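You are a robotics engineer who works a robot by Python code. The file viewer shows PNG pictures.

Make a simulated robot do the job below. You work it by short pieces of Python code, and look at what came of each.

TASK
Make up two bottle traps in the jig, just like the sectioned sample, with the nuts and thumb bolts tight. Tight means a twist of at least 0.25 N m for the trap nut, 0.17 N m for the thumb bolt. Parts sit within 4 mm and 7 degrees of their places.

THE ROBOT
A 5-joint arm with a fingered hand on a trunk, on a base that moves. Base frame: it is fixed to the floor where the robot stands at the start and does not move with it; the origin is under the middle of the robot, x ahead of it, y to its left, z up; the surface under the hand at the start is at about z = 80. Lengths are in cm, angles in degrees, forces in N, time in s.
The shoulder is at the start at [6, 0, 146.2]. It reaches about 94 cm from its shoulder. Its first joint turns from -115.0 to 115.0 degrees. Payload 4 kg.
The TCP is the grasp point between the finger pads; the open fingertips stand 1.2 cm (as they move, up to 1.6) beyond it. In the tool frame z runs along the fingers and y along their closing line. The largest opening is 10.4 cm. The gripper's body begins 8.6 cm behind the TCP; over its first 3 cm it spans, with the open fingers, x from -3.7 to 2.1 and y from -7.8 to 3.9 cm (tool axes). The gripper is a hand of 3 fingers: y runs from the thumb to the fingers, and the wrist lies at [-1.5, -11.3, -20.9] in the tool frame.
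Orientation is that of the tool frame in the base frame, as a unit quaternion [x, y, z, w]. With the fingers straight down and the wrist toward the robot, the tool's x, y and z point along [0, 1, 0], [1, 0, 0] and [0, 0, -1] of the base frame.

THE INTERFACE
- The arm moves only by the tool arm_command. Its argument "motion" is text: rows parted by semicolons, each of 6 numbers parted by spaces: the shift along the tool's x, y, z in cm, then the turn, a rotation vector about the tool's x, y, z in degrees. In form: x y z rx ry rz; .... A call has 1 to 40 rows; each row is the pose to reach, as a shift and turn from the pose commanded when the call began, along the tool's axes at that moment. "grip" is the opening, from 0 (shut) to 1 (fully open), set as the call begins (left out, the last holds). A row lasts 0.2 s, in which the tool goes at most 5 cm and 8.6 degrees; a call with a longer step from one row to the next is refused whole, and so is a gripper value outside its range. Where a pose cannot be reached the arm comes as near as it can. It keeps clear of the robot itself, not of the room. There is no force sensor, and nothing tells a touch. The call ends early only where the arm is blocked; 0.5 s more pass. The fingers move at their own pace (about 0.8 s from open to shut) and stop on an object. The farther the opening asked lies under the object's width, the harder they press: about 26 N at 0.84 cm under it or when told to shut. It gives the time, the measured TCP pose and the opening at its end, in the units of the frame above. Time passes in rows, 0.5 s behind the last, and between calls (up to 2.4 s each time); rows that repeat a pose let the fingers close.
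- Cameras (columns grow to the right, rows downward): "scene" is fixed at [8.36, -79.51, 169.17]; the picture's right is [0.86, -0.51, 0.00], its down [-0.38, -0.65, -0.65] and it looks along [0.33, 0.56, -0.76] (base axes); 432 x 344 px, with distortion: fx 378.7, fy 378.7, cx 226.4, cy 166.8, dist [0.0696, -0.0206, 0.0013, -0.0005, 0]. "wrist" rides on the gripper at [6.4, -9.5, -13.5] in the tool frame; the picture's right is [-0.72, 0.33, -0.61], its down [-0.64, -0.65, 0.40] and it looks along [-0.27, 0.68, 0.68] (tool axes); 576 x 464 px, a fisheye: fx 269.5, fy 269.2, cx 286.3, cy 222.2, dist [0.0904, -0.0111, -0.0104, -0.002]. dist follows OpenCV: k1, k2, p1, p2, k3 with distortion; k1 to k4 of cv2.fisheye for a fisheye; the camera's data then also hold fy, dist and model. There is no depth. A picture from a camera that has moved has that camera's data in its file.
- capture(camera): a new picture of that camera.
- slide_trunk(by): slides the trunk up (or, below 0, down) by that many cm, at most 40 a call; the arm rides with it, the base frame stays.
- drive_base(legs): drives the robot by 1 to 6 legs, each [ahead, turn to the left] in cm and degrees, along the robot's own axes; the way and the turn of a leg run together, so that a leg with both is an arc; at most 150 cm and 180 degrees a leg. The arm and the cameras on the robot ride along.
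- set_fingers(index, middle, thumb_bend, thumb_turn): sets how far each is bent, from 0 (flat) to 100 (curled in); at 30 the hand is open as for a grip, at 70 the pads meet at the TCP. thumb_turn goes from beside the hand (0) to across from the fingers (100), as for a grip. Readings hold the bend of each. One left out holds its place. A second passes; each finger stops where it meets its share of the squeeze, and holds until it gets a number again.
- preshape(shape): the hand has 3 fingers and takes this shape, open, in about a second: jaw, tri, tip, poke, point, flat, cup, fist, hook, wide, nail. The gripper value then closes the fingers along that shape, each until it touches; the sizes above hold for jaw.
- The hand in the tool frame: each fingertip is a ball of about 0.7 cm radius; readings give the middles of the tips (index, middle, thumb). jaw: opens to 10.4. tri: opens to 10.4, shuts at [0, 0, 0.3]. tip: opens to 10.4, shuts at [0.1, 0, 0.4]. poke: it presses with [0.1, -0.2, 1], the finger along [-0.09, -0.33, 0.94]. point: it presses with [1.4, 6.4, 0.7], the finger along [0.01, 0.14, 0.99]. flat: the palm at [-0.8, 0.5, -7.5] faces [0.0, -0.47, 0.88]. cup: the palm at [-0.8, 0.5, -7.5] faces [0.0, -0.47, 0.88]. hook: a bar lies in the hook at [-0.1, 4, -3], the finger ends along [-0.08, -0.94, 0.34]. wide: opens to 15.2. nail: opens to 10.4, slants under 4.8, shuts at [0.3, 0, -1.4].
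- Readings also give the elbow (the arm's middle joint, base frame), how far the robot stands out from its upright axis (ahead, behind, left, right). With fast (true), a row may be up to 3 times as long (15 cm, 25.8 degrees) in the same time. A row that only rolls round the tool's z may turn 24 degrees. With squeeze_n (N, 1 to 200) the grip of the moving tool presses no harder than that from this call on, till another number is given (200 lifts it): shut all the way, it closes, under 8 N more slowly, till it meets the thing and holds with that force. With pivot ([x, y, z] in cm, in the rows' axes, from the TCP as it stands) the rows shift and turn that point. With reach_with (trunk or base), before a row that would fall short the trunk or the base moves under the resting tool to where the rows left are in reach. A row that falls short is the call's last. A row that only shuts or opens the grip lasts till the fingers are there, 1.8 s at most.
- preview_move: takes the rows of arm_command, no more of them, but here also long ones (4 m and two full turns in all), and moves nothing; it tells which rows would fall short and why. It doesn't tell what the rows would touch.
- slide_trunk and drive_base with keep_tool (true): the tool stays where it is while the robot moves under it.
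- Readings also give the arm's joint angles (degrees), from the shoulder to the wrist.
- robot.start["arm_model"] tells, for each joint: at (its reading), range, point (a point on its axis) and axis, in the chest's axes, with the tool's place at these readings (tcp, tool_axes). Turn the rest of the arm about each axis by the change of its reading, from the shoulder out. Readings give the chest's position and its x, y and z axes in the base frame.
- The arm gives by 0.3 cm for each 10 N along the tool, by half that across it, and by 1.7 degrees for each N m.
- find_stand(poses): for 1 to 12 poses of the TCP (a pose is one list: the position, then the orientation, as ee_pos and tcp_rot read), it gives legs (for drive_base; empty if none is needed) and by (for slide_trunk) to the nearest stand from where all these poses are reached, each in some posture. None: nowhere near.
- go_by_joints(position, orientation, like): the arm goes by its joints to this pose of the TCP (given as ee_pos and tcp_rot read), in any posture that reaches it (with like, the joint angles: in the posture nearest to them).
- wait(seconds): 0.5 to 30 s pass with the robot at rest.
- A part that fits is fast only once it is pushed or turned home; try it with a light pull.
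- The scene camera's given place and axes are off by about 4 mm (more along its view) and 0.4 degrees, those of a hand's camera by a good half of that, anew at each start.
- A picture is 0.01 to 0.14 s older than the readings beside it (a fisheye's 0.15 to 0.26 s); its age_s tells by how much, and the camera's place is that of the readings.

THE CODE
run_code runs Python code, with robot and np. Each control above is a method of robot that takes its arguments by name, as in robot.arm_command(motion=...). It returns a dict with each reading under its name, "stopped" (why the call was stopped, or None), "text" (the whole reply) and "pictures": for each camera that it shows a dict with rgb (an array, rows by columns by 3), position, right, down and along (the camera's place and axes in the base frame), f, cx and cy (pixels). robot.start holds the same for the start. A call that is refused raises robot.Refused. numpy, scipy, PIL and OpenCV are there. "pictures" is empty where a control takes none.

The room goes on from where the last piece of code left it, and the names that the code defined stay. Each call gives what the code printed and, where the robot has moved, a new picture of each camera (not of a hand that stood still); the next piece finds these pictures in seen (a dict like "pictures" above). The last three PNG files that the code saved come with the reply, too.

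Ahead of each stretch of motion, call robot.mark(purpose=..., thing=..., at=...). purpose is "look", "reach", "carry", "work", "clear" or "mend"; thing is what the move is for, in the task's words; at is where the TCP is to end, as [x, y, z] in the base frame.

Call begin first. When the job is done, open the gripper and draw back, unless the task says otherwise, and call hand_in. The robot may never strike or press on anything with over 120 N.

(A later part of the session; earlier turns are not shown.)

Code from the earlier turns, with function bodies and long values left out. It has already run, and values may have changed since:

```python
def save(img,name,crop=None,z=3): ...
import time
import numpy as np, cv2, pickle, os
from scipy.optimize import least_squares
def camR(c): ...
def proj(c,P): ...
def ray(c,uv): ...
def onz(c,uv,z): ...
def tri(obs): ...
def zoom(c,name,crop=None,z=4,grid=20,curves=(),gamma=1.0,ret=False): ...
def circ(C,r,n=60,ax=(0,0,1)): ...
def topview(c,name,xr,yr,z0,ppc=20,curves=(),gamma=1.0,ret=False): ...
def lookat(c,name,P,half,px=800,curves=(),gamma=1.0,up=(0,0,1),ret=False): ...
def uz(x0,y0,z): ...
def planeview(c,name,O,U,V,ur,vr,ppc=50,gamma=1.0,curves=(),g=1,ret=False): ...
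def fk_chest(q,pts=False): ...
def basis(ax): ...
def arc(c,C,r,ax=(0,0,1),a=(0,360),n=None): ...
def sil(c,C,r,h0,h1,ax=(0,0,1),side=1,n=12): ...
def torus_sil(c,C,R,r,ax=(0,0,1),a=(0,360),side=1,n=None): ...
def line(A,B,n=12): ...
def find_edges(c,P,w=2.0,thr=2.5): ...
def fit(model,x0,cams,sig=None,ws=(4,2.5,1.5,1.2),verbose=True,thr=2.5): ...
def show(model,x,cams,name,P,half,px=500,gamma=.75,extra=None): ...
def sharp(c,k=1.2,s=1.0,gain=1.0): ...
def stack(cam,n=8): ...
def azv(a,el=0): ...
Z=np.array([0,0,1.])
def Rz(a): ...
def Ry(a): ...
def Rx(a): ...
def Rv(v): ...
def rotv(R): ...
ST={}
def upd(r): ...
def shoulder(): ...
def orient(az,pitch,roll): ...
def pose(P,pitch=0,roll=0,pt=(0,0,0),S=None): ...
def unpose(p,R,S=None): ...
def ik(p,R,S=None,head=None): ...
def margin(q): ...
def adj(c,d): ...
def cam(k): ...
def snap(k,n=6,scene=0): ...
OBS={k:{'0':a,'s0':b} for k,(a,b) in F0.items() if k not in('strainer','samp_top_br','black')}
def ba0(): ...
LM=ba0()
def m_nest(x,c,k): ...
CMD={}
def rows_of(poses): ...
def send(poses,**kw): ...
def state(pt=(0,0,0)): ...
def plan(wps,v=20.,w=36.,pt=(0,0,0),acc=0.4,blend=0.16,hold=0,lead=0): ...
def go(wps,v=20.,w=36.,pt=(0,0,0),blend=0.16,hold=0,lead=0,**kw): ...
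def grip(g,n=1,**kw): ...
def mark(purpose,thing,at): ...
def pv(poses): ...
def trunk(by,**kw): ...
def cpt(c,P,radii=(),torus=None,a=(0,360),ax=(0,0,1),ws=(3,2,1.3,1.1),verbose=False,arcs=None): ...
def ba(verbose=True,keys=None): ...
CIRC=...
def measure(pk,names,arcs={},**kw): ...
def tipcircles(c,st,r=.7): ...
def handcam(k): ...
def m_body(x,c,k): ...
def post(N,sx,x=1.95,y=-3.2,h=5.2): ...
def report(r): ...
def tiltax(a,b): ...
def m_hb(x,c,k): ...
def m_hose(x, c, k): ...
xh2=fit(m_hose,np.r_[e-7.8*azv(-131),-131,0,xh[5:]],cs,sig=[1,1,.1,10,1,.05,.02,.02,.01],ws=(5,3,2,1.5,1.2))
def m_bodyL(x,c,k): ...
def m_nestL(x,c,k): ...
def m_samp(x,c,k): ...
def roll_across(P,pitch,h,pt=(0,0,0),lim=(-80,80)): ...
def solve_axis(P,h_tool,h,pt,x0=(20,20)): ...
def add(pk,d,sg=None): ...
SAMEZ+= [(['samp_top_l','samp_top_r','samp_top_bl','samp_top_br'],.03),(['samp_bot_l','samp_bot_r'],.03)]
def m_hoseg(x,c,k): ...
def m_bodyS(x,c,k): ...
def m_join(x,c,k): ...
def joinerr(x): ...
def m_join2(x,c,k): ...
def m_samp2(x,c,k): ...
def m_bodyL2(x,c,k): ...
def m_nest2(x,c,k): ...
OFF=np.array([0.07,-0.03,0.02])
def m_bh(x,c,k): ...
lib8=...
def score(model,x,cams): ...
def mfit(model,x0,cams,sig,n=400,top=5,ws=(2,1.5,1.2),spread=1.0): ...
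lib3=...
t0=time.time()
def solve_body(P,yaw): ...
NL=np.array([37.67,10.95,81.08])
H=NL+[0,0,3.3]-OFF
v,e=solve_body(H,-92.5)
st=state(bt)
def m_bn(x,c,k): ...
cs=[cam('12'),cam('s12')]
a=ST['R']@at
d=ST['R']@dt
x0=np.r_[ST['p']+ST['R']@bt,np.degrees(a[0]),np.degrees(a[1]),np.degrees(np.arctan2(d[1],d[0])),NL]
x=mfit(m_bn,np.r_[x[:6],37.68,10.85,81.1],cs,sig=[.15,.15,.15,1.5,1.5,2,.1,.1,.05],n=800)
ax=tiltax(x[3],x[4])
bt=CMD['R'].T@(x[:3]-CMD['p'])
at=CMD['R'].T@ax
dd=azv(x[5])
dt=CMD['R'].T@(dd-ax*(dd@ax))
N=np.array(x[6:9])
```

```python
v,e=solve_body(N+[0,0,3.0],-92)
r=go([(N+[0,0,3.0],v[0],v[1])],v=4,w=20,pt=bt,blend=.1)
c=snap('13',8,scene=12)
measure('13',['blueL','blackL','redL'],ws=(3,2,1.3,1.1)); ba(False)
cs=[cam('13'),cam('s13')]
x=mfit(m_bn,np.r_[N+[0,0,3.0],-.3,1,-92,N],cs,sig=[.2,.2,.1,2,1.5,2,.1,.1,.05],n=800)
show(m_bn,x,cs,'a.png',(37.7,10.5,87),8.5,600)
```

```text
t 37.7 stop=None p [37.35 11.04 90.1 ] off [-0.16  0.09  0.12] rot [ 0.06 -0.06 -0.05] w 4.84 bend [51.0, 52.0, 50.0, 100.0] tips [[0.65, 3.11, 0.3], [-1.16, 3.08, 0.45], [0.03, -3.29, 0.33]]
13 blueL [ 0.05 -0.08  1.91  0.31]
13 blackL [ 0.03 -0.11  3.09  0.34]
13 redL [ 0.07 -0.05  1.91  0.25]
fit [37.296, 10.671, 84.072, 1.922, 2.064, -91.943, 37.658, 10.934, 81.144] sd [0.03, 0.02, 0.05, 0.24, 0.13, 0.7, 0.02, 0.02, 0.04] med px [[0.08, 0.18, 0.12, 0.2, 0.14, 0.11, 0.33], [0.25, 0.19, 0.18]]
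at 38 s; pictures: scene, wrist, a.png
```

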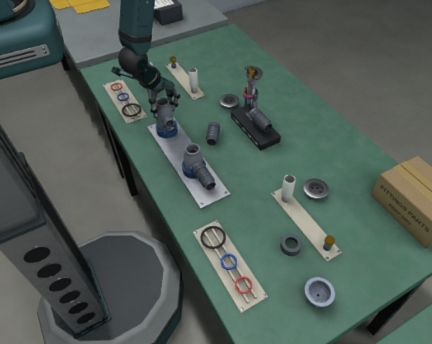

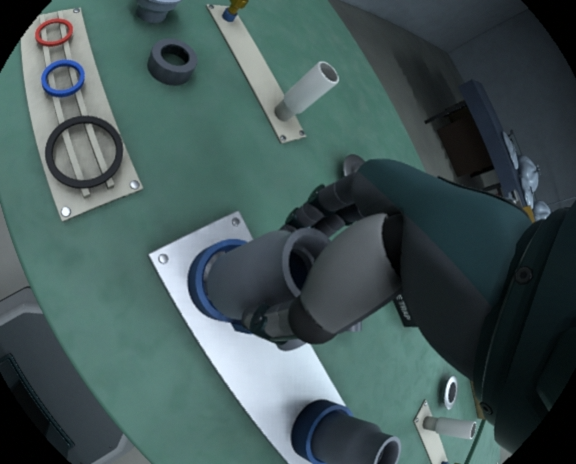

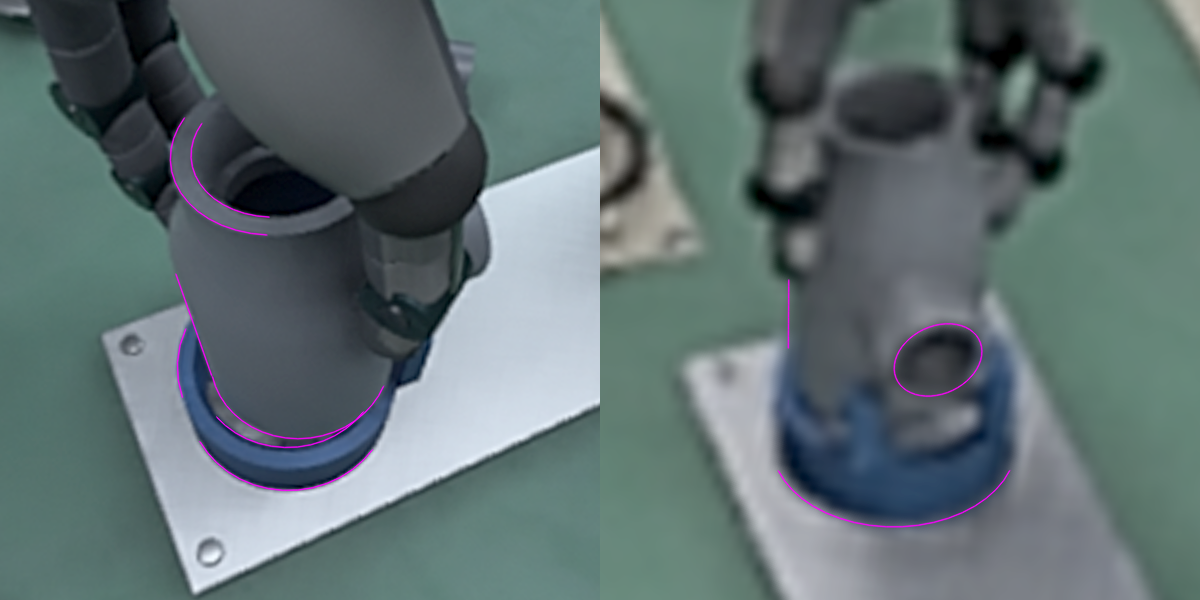

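```python
ax=tiltax(x[3]+.8,x[4]+.25); b0=x[:3]+[-.08,-.025,0]
bt=CMD['R'].T@(b0-CMD['p']); at=CMD['R'].T@ax; dd=azv(x[5]); dt=CMD['R'].T@(dd-ax*(dd@ax))
N=np.array(x[6:9]); v,e=solve_body(N+[0,0,2],-92.5); print(v,e)
bk=np.array([-.06,-.03,0])   # the joints' slack is taken up by this same move
r=go([(N+bk+[0,0,2.85],v[0],v[1],2),(N+bk+[0,0,2.0],v[0],v[1],3),(N+bk+[0,0,-.03],v[0]-.5,v[1],4)],w=12,pt=bt,blend=.1)
c=snap('14',8,scene=12)
measure('14',['blueL','blackL'],ws=(3,2,1.3,1.1)); ba(False)
cs=[cam('14'),cam('s14')]
def m_bn2(x,c,k):
    L=m_bn(x,c,k)
    if c['model']=='fisheye': L=[L[0],L[1],sil(c,x[:3],2.78,3,6.5,tiltax(x[3],x[4]),side=-1),L[4],L[5]]
    else: L=[L[0],L[2]]
    return L
x=mfit(m_bn2,np.r_[N,0,0,-92,N],cs,sig=[.1,.1,.3,2,1.5,2,.1,.1,.05],n=500)
show(m_bn2,x,cs,'a.png',(37.7,10.5,85),8,600)
```

```text
[ 6.66 -6.59] [-0.3   0.98 -0.05]
t 39.7 stop=None p [37.57 11.22 87.13] off [0.04 0.16 0.09] rot [0.06 0.25 0.27] w 4.82 bend [51.0, 52.0, 50.0, 100.0] tips [[0.65, 3.11, 0.3], [-1.16, 3.08, 0.45], [-0.08, -3.33, 0.28]]
14 blueL [-0.21 -0.    1.94  0.32]
14 blackL [-0.17  0.04  3.12  0.35]
fit [37.64, 10.848, 81.17, -0.13, 0.4, -92.198, 37.607, 10.844, 81.154] sd [0.09, 0.03, 0.06, 0.54, 0.2, 0.88, 0.02, 0.02, 0.04] med px [[0.22, 0.2, 0.11, 0.12, 0.03], [0.19, 0.21]]
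at 40 s; pictures: scene, wrist, a.png
```

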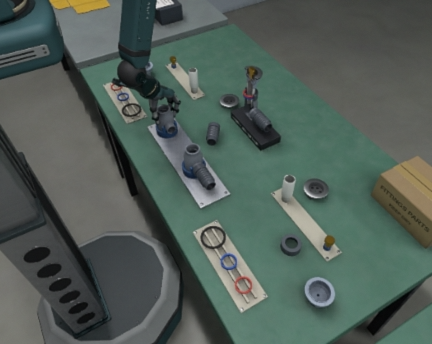

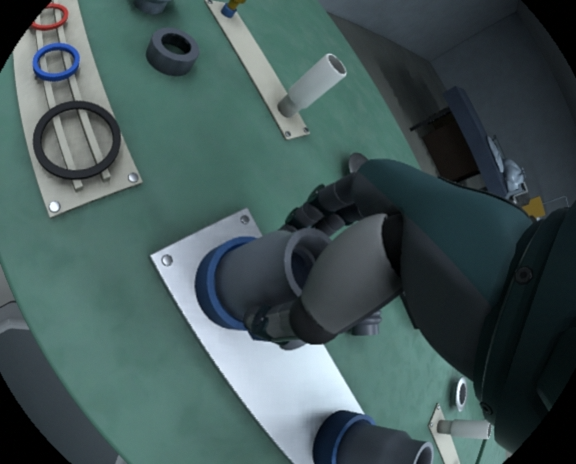

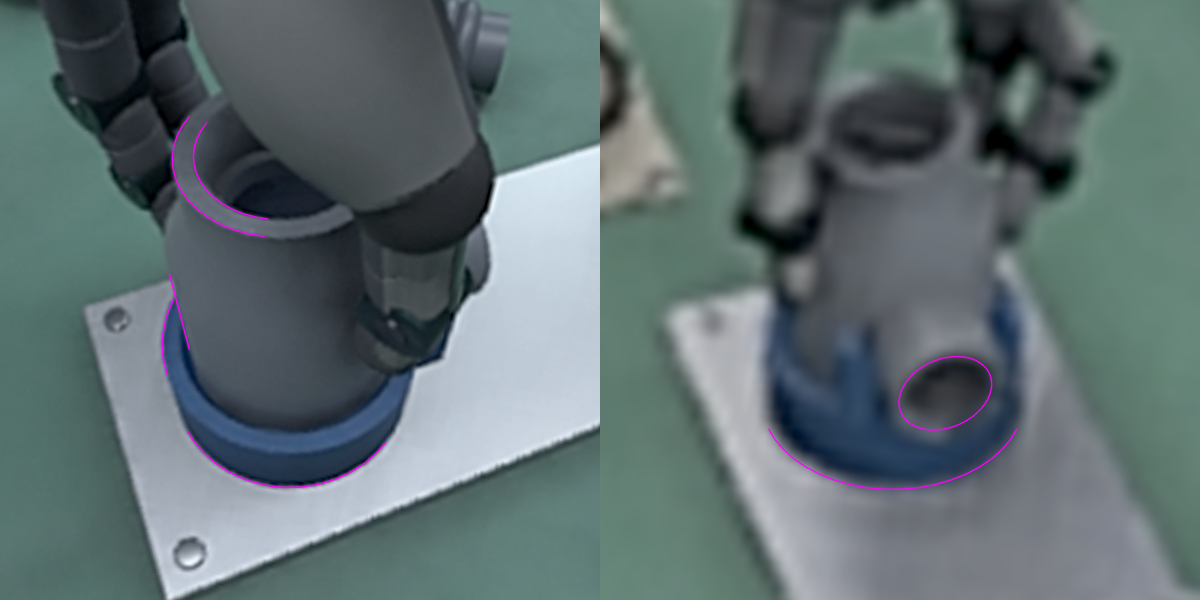

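```python
cs=[cam('3'),cam('4'),cam('10'),cam('s5')]
xh2=fit(m_hose,np.r_[51.7,3.9,82.2,xh2[3:]],cs,sig=[.5,.5,.1,3,.5,.2,.02,.02,.01],ws=(4,3,2,1.5,1.2))
H2=np.array(xh2[:3])+3.6*azv(xh2[3]); H2[2]=82.25; h2=-azv(xh2[3])
PTH=(-0.15,-0.1,0.1)
for pi in (-4,0,4):
    ro=roll_across(H2,pi,h2,PTH); p,R=pose(H2,pi,ro,PTH)
    print(pi,ro,R.T@h2,[round((p+R@np.array(t))[2]-80.2,2) for t in ([.57,3.4,.4],[-1.12,3.45,.44],[0,-3.6,.26])],ik(p,R))
pi=0; ro=roll_across(H2,pi,h2,PTH); Rg=pose(H2,pi,ro,PTH)[1]
mark('clear','left trap body',(37.6,11,93))
st=state(PTH)
P=plan([(st[:3]+[0,0,6.5],st[3],st[4]),(H2+[-1,0,10.5],pi,ro*.8),(H2+[0,0,4.5],pi,ro,12)],pt=PTH,lead=3)
mark('reach','second outlet hose',H2)
r=send(P,grip=.72)
c=snap('15',8,scene=10)
cs=[cam('15')]
xh_=mfit(m_hoseg,np.r_[xh2[:5],1.78],cs,sig=[.3,.3,.03,2,.3,.03])
show(m_hoseg,xh_,cs,'a.png',H2,7,600,gamma=.6)
```

```text
fit [51.981, 4.085, 82.102, -125.936, -0.145, 7.548, 2.019, 1.589, 2.05] sd [0.03, 0.02, 0.03, 0.25, 0.28, 0.02, 0.01, 0.01, 0.01] med px [[0.14, 0.11, 0.22, 0.23, 0.16, 0.25, 0.13], [0.28, 0.26, 0.56, 0.28, 0.13, 0.26, 0.15], [0.16, 0.46, 0.28, 0.53, 0.12, 0.14], [0.06, 0.1, 0.9, 0.94, 0.16, 0.12, 0.06]]
-4 42.49874752295118 [ 0.9  -0.    0.44] [np.float64(1.86), np.float64(1.08), np.float64(2.21)] [  3.2   99.85  91.34 -52.2   42.5 ]
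0 42.2257761061997 [ 0.91 -0.    0.41] [np.float64(1.63), np.float64(0.91), np.float64(2.4)] [  3.19  98.06  91.38 -46.44  42.23]
4 41.80064819339088 [ 0.93 -0.    0.37] [np.float64(1.41), np.float64(0.75), np.float64(2.59)] [  3.17  96.49  90.98 -40.47  41.8 ]
t 44.6 stop=None p [50.02  1.21 86.84] off [-0.    0.03 -0.05] rot [-0.03 -0.22  0.07] w 7.64 bend [41.0, 41.0, 41.0, 99.0] tips [[0.57, 4.43, 0.37], [-1.13, 4.49, 0.41], [-0.01, -4.57, 0.3]]
fit [52.15, 4.165, 82.105, -125.689, -0.178, 1.777] sd [0.02, 0.02, 0.03, 0.48, 0.28, 0.03] med px [[0.15, 0.36, 0.5, 1.34, 0.1]]
at 45 s; pictures: scene, wrist, a.png
```

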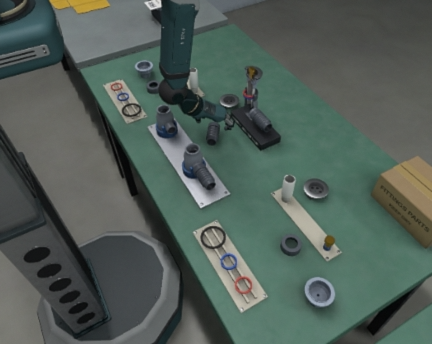

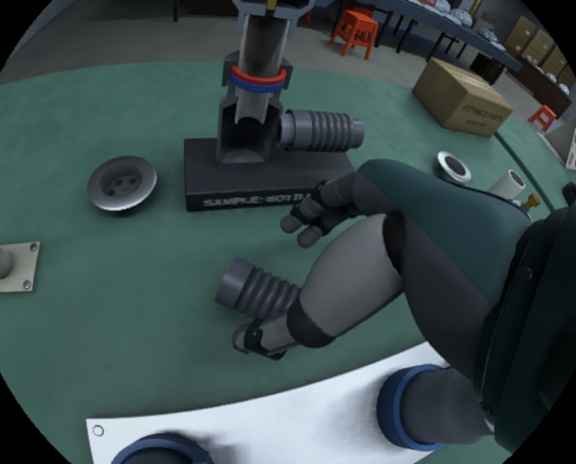

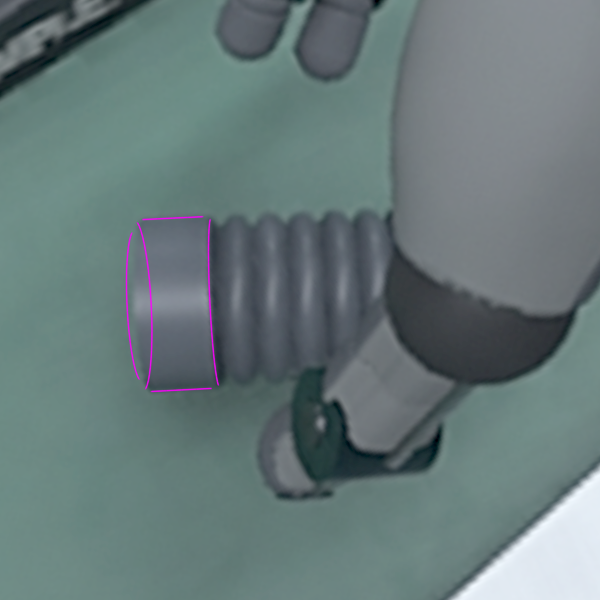

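```python
H2=np.array([50.0,1.2,82.18]); h2=-azv(-125.8); PTH=(-0.15,-0.1,0.0)
pi=-3; ro=roll_across(H2,pi,h2,PTH)
r=go([(H2+[0,0,.05],pi,ro)],v=10,pt=PTH,grip=.55)
r=grip(0,squeeze_n=10)
ro2=roll_across(H2,0,azv(85.5),PTH); print(ro2)
mark('carry','second outlet hose',(37.5,3.7,85.7))
r=go([(H2+[0,0,-.03],0,ro2)],w=26,pt=PTH)
c=snap('16',8,scene=8)
def m_hoseg(x,c,k):
    C=np.array(x[:3]); d=azv(x[3],x[4])
    if c['model']=='radial': return [arc(c,C+7.52*d,1.3,d,(-70,70)),arc(c,C+7.52*d,1.59,d,(110,250))]
    return [sil(c,C,2.01,.2,1.6,d,s_,5) for s_ in(1,-1)]+[arc(c,C,2.01,d,(100,260)),arc(c,C,1.78,d,(-70,70)),arc(c,C+1.8*d,2.01,d,(-70,70))]
cs=[cam('16'),cam('s16')]
xg=mfit(m_hoseg,np.r_[H2+3.6*azv(85.5),-94.5,0],cs,sig=[.3,.4,.2,3,5],n=800)
show(m_hoseg,xg,cs,'a.png',H2,6,600,gamma=.6)
```

```text
t 46.2 stop=None p [50.15  1.3  82.29] off [-0.01  0.05  0.  ] rot [-0.1   0.32  0.32] w 5.61 bend [48.0, 48.0, 48.0, 100.0] tips [[0.55, 3.45, 0.44], [-1.11, 3.51, 0.4], [-0.05, -3.58, 0.32]]
t 47.9 stop=None p [50.15  1.31 82.27] off [-0.01  0.06 -0.02] rot [-0.1   0.32  0.32] w 3.40 bend [58.0, 57.0, 56.0, 100.0] tips [[0.63, 2.33, 0.35], [-1.15, 2.41, 0.37], [0.0, -2.74, 0.28]]
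4.658172877156426
t 50.3 stop=None p [50.25  1.29 82.34] off [ 0.14 -0.05  0.18] rot [ 0.2   0.1  -0.12] w 3.40 bend [58.0, 58.0, 55.0, 100.0] tips [[0.63, 2.33, 0.35], [-1.05, 2.37, 0.42], [0.29, -2.7, 0.33]]
fit [50.395, 4.458, 82.055, -98.259, 0.686] sd [0.03, 0.01, 0.05, 0.32, 0.27] med px [[0.5, 1.01, 0.21, 0.29, 0.74], [0.18, 0.05]]
at 50 s; pictures: scene, wrist, a.png
```

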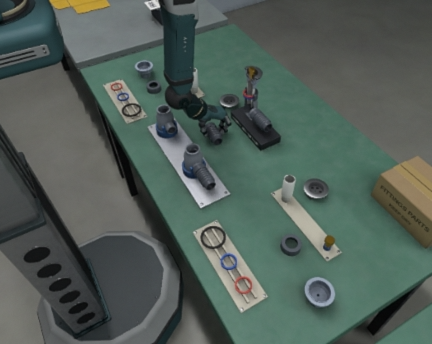

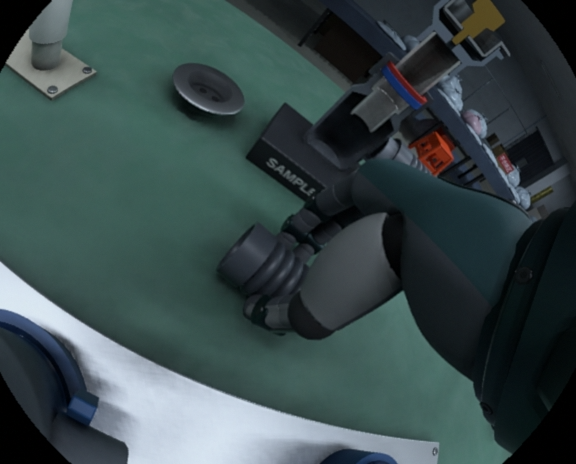

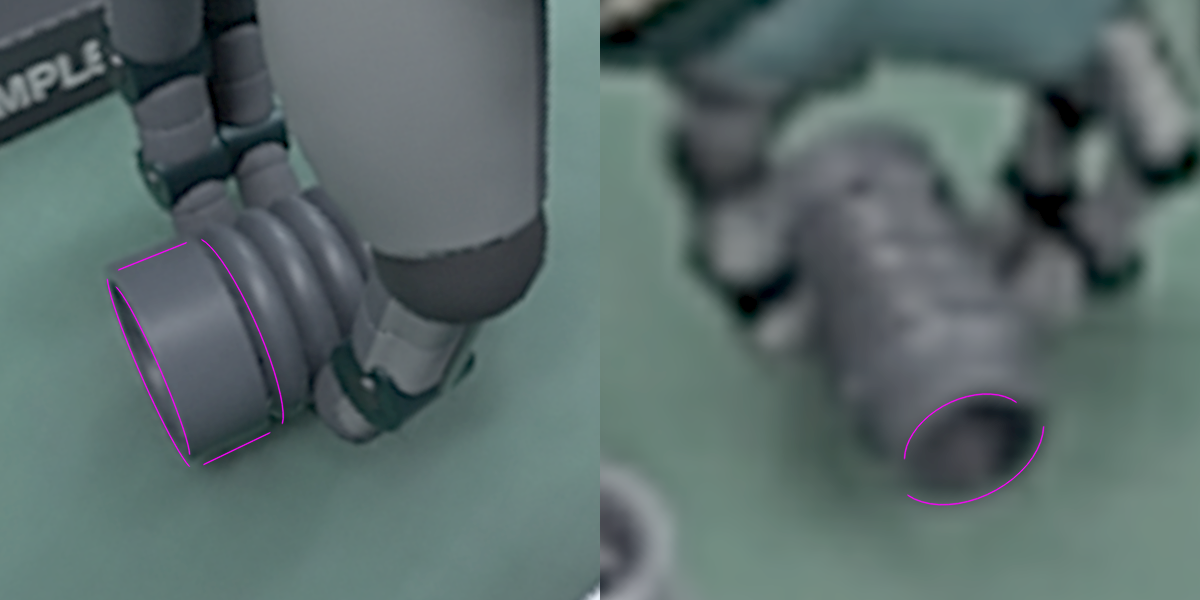

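```python
ht=CMD['R'].T@-azv(-96.5,.5); mt=ST['R'].T@(np.array([50.33,4.5,82.15])-ST['p'])
def solve_axis2(P,h_tool,h,pt,p0,r0,wp=.1):
    S=least_squares(lambda x:np.r_[57.3*(pose(P,x[0],x[1],pt)[1]@h_tool-h),wp*(x[0]-p0)],[p0,r0]); return S.x,np.round(S.fun[:3],2)
d=azv(-92.2); E=np.array([37.63,10.87,85.62])+4.98*d; M=E+d*1.0-OFF
(pi2,ro2),e=solve_axis2(M,ht,-d,mt,5,0); print(pi2,ro2,e,ik(*pose(M,pi2,ro2,mt)))
st=state(mt)
r=go([(st[:3]+[0,0,3.8],st[3],st[4]),(M+[4,-.6,.5],pi2,ro2),(M,pi2,ro2,10)],pt=mt,v=14)
c=snap('17',8,scene=12)
show(None,None,[cam('17'),cam('s17')],'a.png',M,7,650,gamma=.6)
```

```text
-2.496513544788724 1.8397237828304904 [ 1.45 -0.11 -2.04] [  0.09  95.98 113.69 -69.17   1.84]
t 52.6 stop=None p [37.22  1.76 86.05] off [-0.19  0.04  0.15] rot [0.32 0.06 0.17] w 3.34 bend [58.0, 58.0, 55.0, 100.0] tips [[0.61, 2.25, 0.4], [-1.23, 2.22, 0.4], [0.02, -2.77, 0.25]]
at 53 s; pictures: scene, wrist, a.png
```

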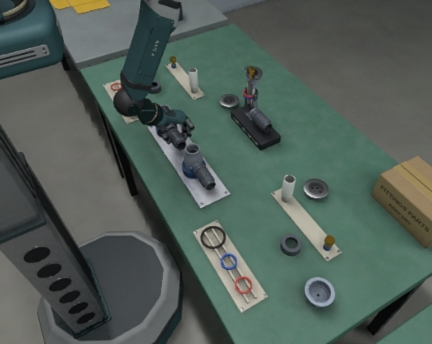

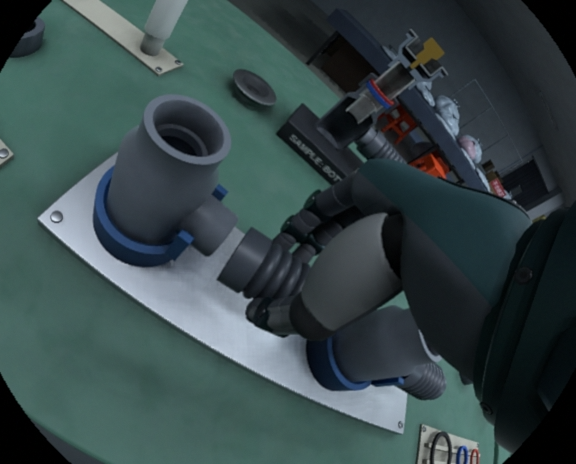

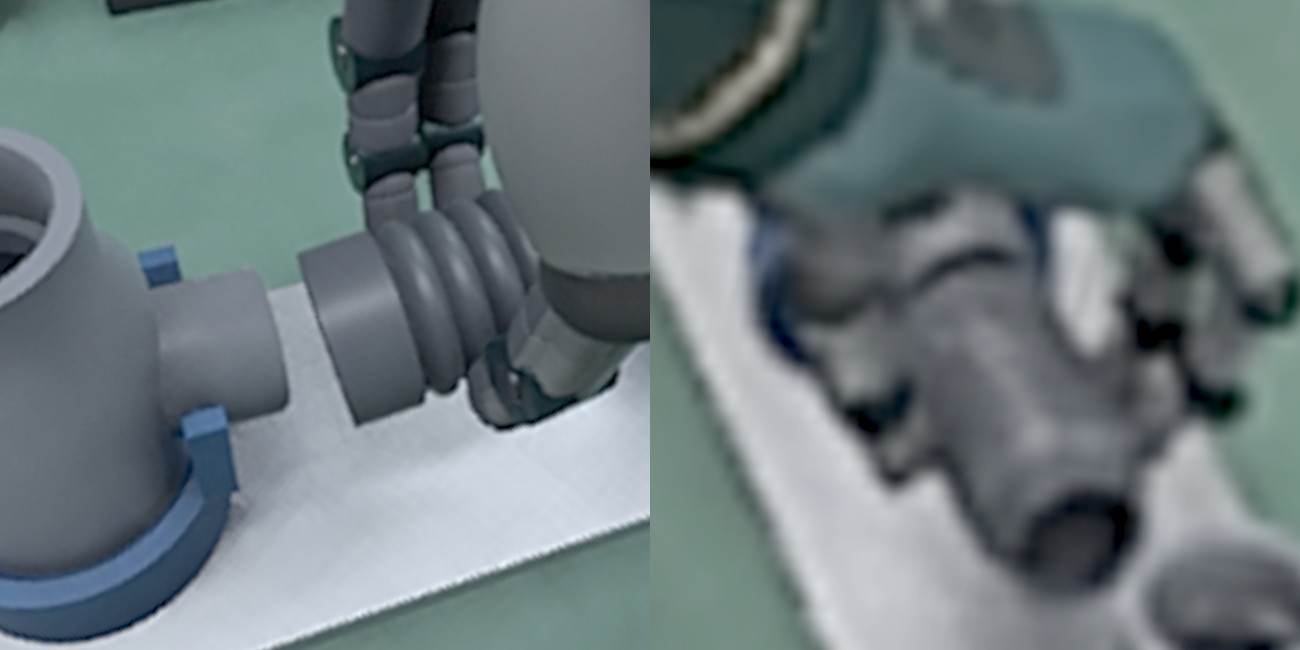

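```python
CIRC['jigL_screw_near']=dict(radii=(.45,)); LM['jigL_screw_near']=onz(cam('10'),OBS['jigL_screw_near']['10'],LM['jig_screw_near'][2]); SAMEZ[1][0].append('jigL_screw_near')
for k in ('10','12','13','14','17'): measure(k,['jigL_screw_near'],ws=(3,2,1.3,1.1))
measure('17',['jig_screw_near','tubebL_screw_nr'],ws=(2,1.3,1.1)) if CIRC.setdefault('tubebL_screw_nr',dict(radii=(.42,))) else 0
ba(False)
def m_join3(x,c,k):
    B=np.array(x[:3]); d=azv(x[3]); C=np.array(x[4:7]); h=azv(x[7],x[8]); Lc,Rc,zs=x[9:12]
    if c['model']=='radial': return [arc(c,C+7.52*h,1.3,h,(0,360)),arc(c,C+7.52*h,1.59,h,(120,240)),arc(c,C,Rc,h,(-50,50))]
    return [arc(c,B+9.52*Z,1.78),arc(c,B+9.52*Z,2.2,a=(60,300)),arc(c,B,3.56,a=(-60,40)),sil(c,B+zs*Z,1.57,3.8,4.6,d,1,6),sil(c,B+zs*Z,1.57,3.8,4.6,d,-1,6),arc(c,B+zs*Z+d*4.98,1.42,d,(-55,55)),
            sil(c,C,Rc,.2,1.4,h,1,6),sil(c,C,Rc,.2,1.4,h,-1,6),arc(c,C,Rc,h,(-70,70)),arc(c,C+Lc*h,Rc,h,(-70,70)),sil(c,C,2.03,2.15,2.3,h,-1,3)]
cs=[cam('17'),cam('s17')]
M0=ST['p']+ST['R']@mt; print(M0)
xj=mfit(m_join3,np.r_[37.63,10.87,81.12,-92,M0,-94,4,1.7,2.0,4.5],cs,sig=[.15,.15,.08,2,.25,.25,.3,2,4,.1,.03,.06],n=1500)
show(m_join3,xj,cs,'a.png',M0+[0,1,0],7.5,700,gamma=.6)
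def joinerr(x):
    E=np.array(x[:3])+x[11]*Z+azv(x[3])*4.98; d=azv(x[3]); e=np.array(x[4:7])-E
    print('end',E,'gap',e@d,'side',e@np.cross(Z,d),'up',e[2],'yaw',x[7]-x[3],'el',x[8]); return E,d
E,d=joinerr(xj)
```

```text
10 jigL_screw_near [0.03 0.01 0.46]
12 jigL_screw_near [0.16 0.11 0.45]
13 jigL_screw_near [0.04 0.11 0.45]
14 jigL_screw_near [0.13 0.13 0.45]
17 jigL_screw_near [-0.18  0.05  0.38]
17 jig_screw_near [-0.1  -0.08  0.48]
17 tubebL_screw_nr [-0.2   0.06  0.4 ]
[37.13  4.96 85.77]
fit [37.601, 10.888, 81.068, -91.823, 37.39, 4.789, 84.991, -92.678, 9.954, 1.653, 2.019, 4.486] sd [0.01, 0.01, 0.01, 0.46, 0.04, 0.03, 0.05, 0.43, 0.56, 0.02, 0.01, 0.05] med px [[0.07, 0.11, 0.26, 0.06, 0.1, 0.09, 0.12, 0.06, 0.33, 0.1, 0.04], [0.19, 0.31, 0.08]]
end [37.44  5.91 85.55] gap 1.1217595092344983 side -0.016948196212168334 up -0.5639695428878042 yaw -0.8549932136249083 el 9.953769419730845
at 53 s; pictures: a.png
```

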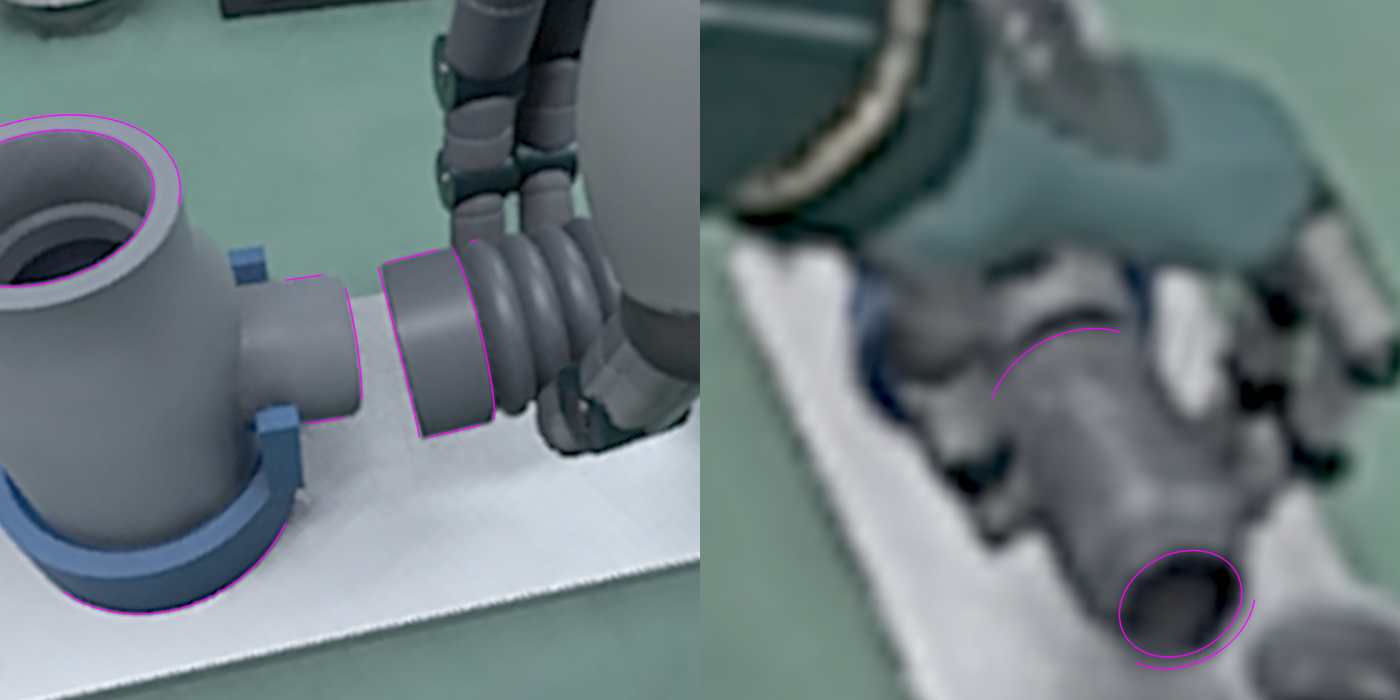

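```python
st=state(); T0=st[:3]
mark('work','second outlet hose',T0-d*2.5)
r=go([(T0+.66*Z-d*.6,st[3],st[4],3),(T0+.66*Z-d*1.35,st[3],st[4],2.5),(T0+.3*Z-d*1.75,st[3],st[4],1.5)],blend=.1)
c=snap('18',8,scene=12)
measure('18',['jigL_screw_near','jig_screw_near','tubebL_screw_nr'],ws=(3,2,1.3,1.1)); ba(False)
def m_join4(x,c,k):
    B=np.array(x[:3]); ax=tiltax(x[9],x[10]); C=np.array(x[4:7]); h=azv(x[7],x[8]); Lc,Rc=1.655,2.02
    if c['model']=='radial': return [arc(c,C+7.52*h,1.3,h,(0,360)),arc(c,C+7.52*h,1.59,h,(120,240))]
    return [arc(c,B+9.52*ax,1.78,ax),arc(c,B+9.52*ax,2.2,ax,a=(60,300)),sil(c,B,2.78,3,6.5,ax,side=-1),
            sil(c,C,Rc,.3,1.4,h,1,6),sil(c,C,Rc,.3,1.4,h,-1,6),arc(c,C,Rc,h,(-60,70)),arc(c,C+Lc*h,Rc,h,(-70,70))]
cs=[cam('18'),cam('s18')]
xk=mfit(m_join4,np.r_[xj[:4],E-d*.6,-92.5,5,0,0],cs,sig=[.06,.06,.05,.01,.2,.25,.2,2,4,1.5,1.5],n=1500)
show(m_join4,xk,cs,'a.png',E+[0,1,0],7.5,700,gamma=.6)
e=xk[4:7]-xk[:3]-4.49*tiltax(*xk[9:11]); print('mouth from axis',e@d,'side',e@np.cross(Z,d),'up',e[2])
```

```text
t 54.1 stop=None p [37.53  3.42 86.23] off [ 0.07 -0.05  0.03] rot [ 0.26  0.04 -0.19] w 3.38 bend [58.0, 58.0, 55.0, 100.0] tips [[0.57, 2.29, 0.37], [-1.23, 2.22, 0.4], [0.07, -2.69, 0.31]]
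18 jigL_screw_near [-0.01  0.04  0.38]
18 jig_screw_near [-0.14  0.11  0.46]
18 tubebL_screw_nr [-0.16  0.1   0.4 ]
fit [37.625, 10.943, 81.13, -91.823, 37.444, 6.212, 85.623, -91.384, 7.195, 0.115, -0.038] sd [0.04, 0.03, 0.02, 0.01, 0.05, 0.04, 0.07, 0.52, 0.7, 0.19, 0.18] med px [[0.07, 0.12, 0.1, 0.07, 0.49, 0.31, 0.21], [0.11, 0.65]]
mouth from axis 4.731172487739179 side -0.03957669124347411 up 0.0029002599641154703
at 54 s; pictures: scene, wrist, a.png
```

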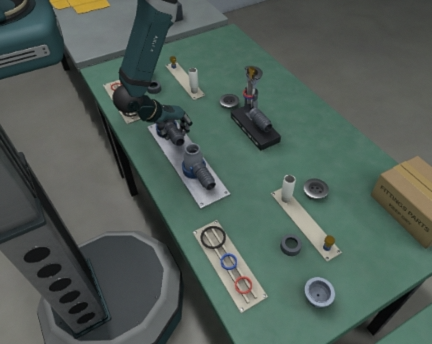

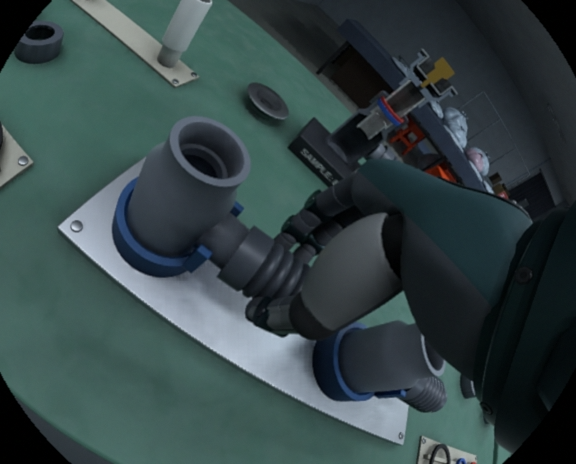

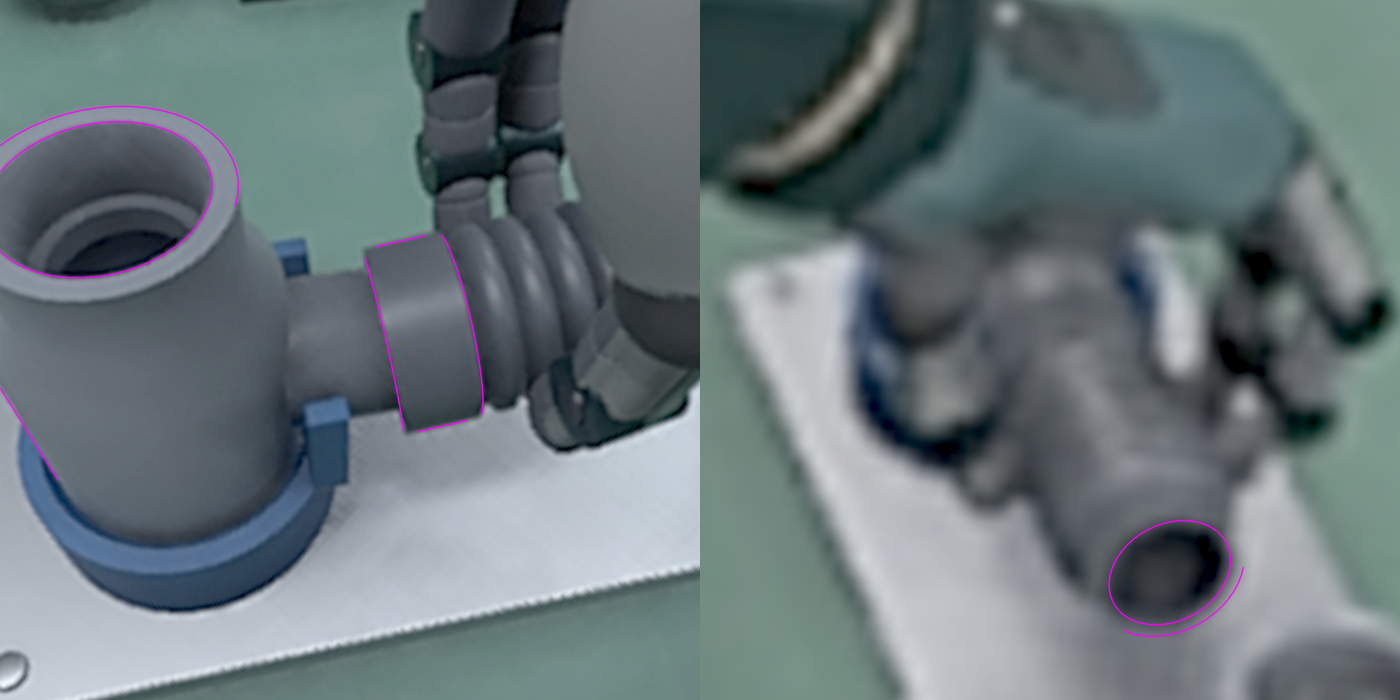

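```python
st=state(); T0=st[:3]
r=go([(T0-.42*Z-d*.3,st[3],st[4],1.2),(T0-.52*Z-d*.8,st[3],st[4],1.5),(T0-.52*Z-d*1.45,st[3],st[4],1.5)],blend=.1,squeeze_n=20,grip=0)
c=snap('19',8,scene=12)
measure('19',['jigL_screw_near','jig_screw_near','tubebL_screw_nr'],ws=(3,2,1.3,1.1)); ba(False)
def m_join4(x,c,k):
    B=np.array(x[:3]); ax=tiltax(x[9],x[10]); C=np.array(x[4:7]); h=azv(x[7],x[8]); Lc,Rc=1.655,2.02
    if c['model']=='radial': return [arc(c,C+7.52*h,1.3,h,(0,360)),arc(c,C+7.52*h,1.59,h,(120,240))]
    return [arc(c,B+9.52*ax,1.78,ax),arc(c,B+9.52*ax,2.2,ax,a=(60,300)),sil(c,B,2.78,3,6.5,ax,side=-1),
            sil(c,C,Rc,.4,1.4,h,1,6),sil(c,C,Rc,.4,1.4,h,-1,6),arc(c,C,Rc,h,(-40,40)),arc(c,C+Lc*h,Rc,h,(-70,70))]
cs=[cam('19'),cam('s19')]
xk=mfit(m_join4,np.r_[xj[:4],E-d*1.2,-91.5,1,0,1],cs,sig=[.06,.06,.1,.01,.2,.3,.2,2,4,1.5,2],n=1500)
show(m_join4,xk,cs,'a.png',E+[0,1,0],7.5,700,gamma=.6)
e=xk[4:7]-xk[:3]-4.49*tiltax(*xk[9:11]); print('mouth from axis',e@d,'side',e@np.cross(Z,d),'up',e[2])
```

```text
t 55.9 stop=None p [37.66  4.5  85.83] off [ 0.15 -0.42  0.15] rot [ 0.35 -0.14 -0.47] w 3.24 bend [58.0, 58.0, 56.0, 100.0] tips [[0.35, 2.26, 0.39], [-1.23, 2.22, 0.4], [-0.13, -2.57, 0.33]]
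19 jigL_screw_near [-0.06  0.04  0.45]
19 jig_screw_near [0.03 0.08 0.48]
19 tubebL_screw_nr [-0.04 -0.04  0.45]
fit [37.617, 10.958, 81.186, -91.823, 37.615, 7.422, 85.61, -90.437, -0.926, 0.239, -0.026] sd [0.04, 0.03, 0.02, 0.01, 0.05, 0.04, 0.06, 0.6, 0.83, 0.19, 0.18] med px [[0.08, 0.13, 0.23, 0.13, 0.14, 0.73, 0.16], [0.36, 0.29]]
mouth from axis 3.5331856112942686 side 0.09172651262882196 up -0.06516149176623731
at 56 s; pictures: scene, wrist, a.png
```

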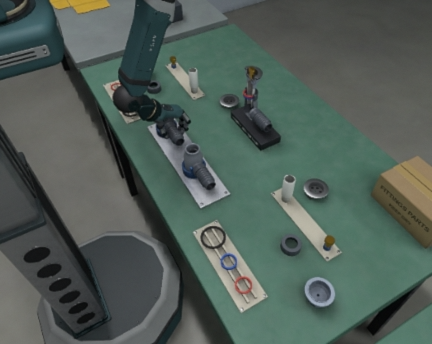

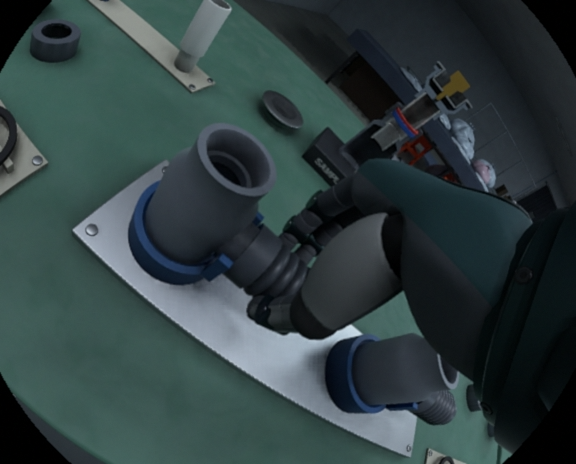

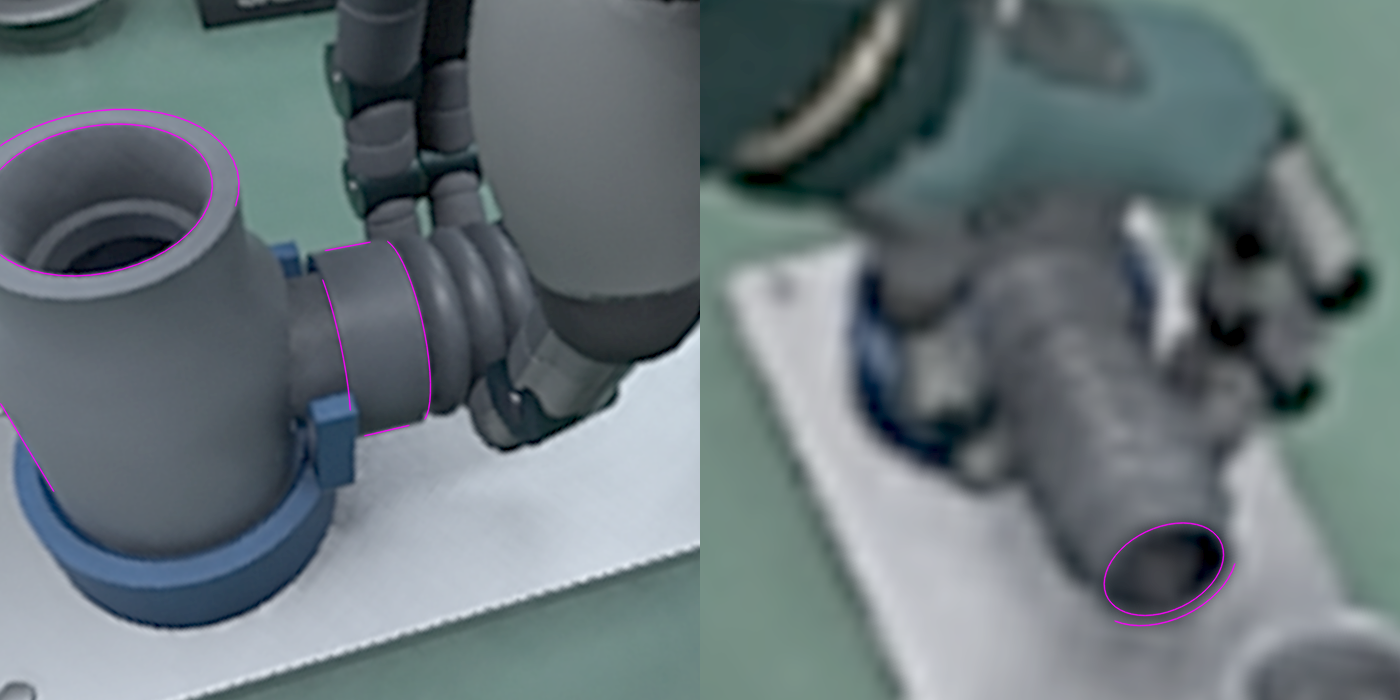

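```python
st=state(); T0=st[:3]
r=go([(T0+d*.8+[-.1,0,.05],st[3],st[4],1.5)],blend=.1,squeeze_n=3,grip=0,lead=1)
c=snap('20',8,scene=8)
measure('20',['jigL_screw_near','jig_screw_near','tubebL_screw_nr'],ws=(3,2,1.3,1.1)); ba(False)
cs=[cam('20'),cam('s20')]
xk2=mfit(m_join4,np.r_[xk[:9],0,-1],cs,sig=[.06,.1,.1,.01,.15,.3,.2,2,3,1.5,2],n=1500)
show(m_join4,xk2,cs,'a.png',E+[0,1,0],7.5,600,gamma=.6)
e=xk2[4:7]-xk2[:3]-4.49*tiltax(*xk2[9:11]); print('mouth from axis',e@d,'side',e@np.cross(Z,d),'up',e[2])
planeview(sharp(cam('15'),k=.8,gain=1.3),'b.png',(64.1,.85,82.75),(0,-1,0),(0,0,1),(-4,6),(3,16),ppc=70,gamma=.7,g=.5)
planeview(sharp(cam('16'),k=.8,gain=1.3),'c.png',(64.1,.85,82.75),(0,-1,0),(0,0,1),(-4.5,4.5),(7,21),ppc=75,gamma=.7,g=.5)
```

```text
t 57.7 stop=None p [37.56  4.28 85.73] off [0.18 0.16 0.  ] rot [-0.18  0.08 -0.11] w 3.46 bend [56.0, 57.0, 55.0, 100.0] tips [[0.7, 2.48, 0.52], [-1.07, 2.29, 0.38], [-0.02, -2.69, 0.3]]
20 jigL_screw_near [0.14 0.02 0.45]
20 jig_screw_near [0.16 0.03 0.47]
20 tubebL_screw_nr [ 0.17 -0.03  0.33]
fit [37.653, 10.94, 81.209, -91.823, 37.611, 7.302, 85.593, -91.715, -3.09, 1.376, -1.595] sd [0.04, 0.03, 0.02, 0.01, 0.04, 0.04, 0.06, 0.58, 0.8, 0.19, 0.18] med px [[0.07, 0.12, 0.16, 0.05, 0.15, 0.7, 0.17], [0.37, 0.2]]
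mouth from axis 3.516436023805178 side -0.03787732753689867 up -0.10246953990975172
at 58 s; pictures: scene, wrist, a.png, b.png, c.png
```

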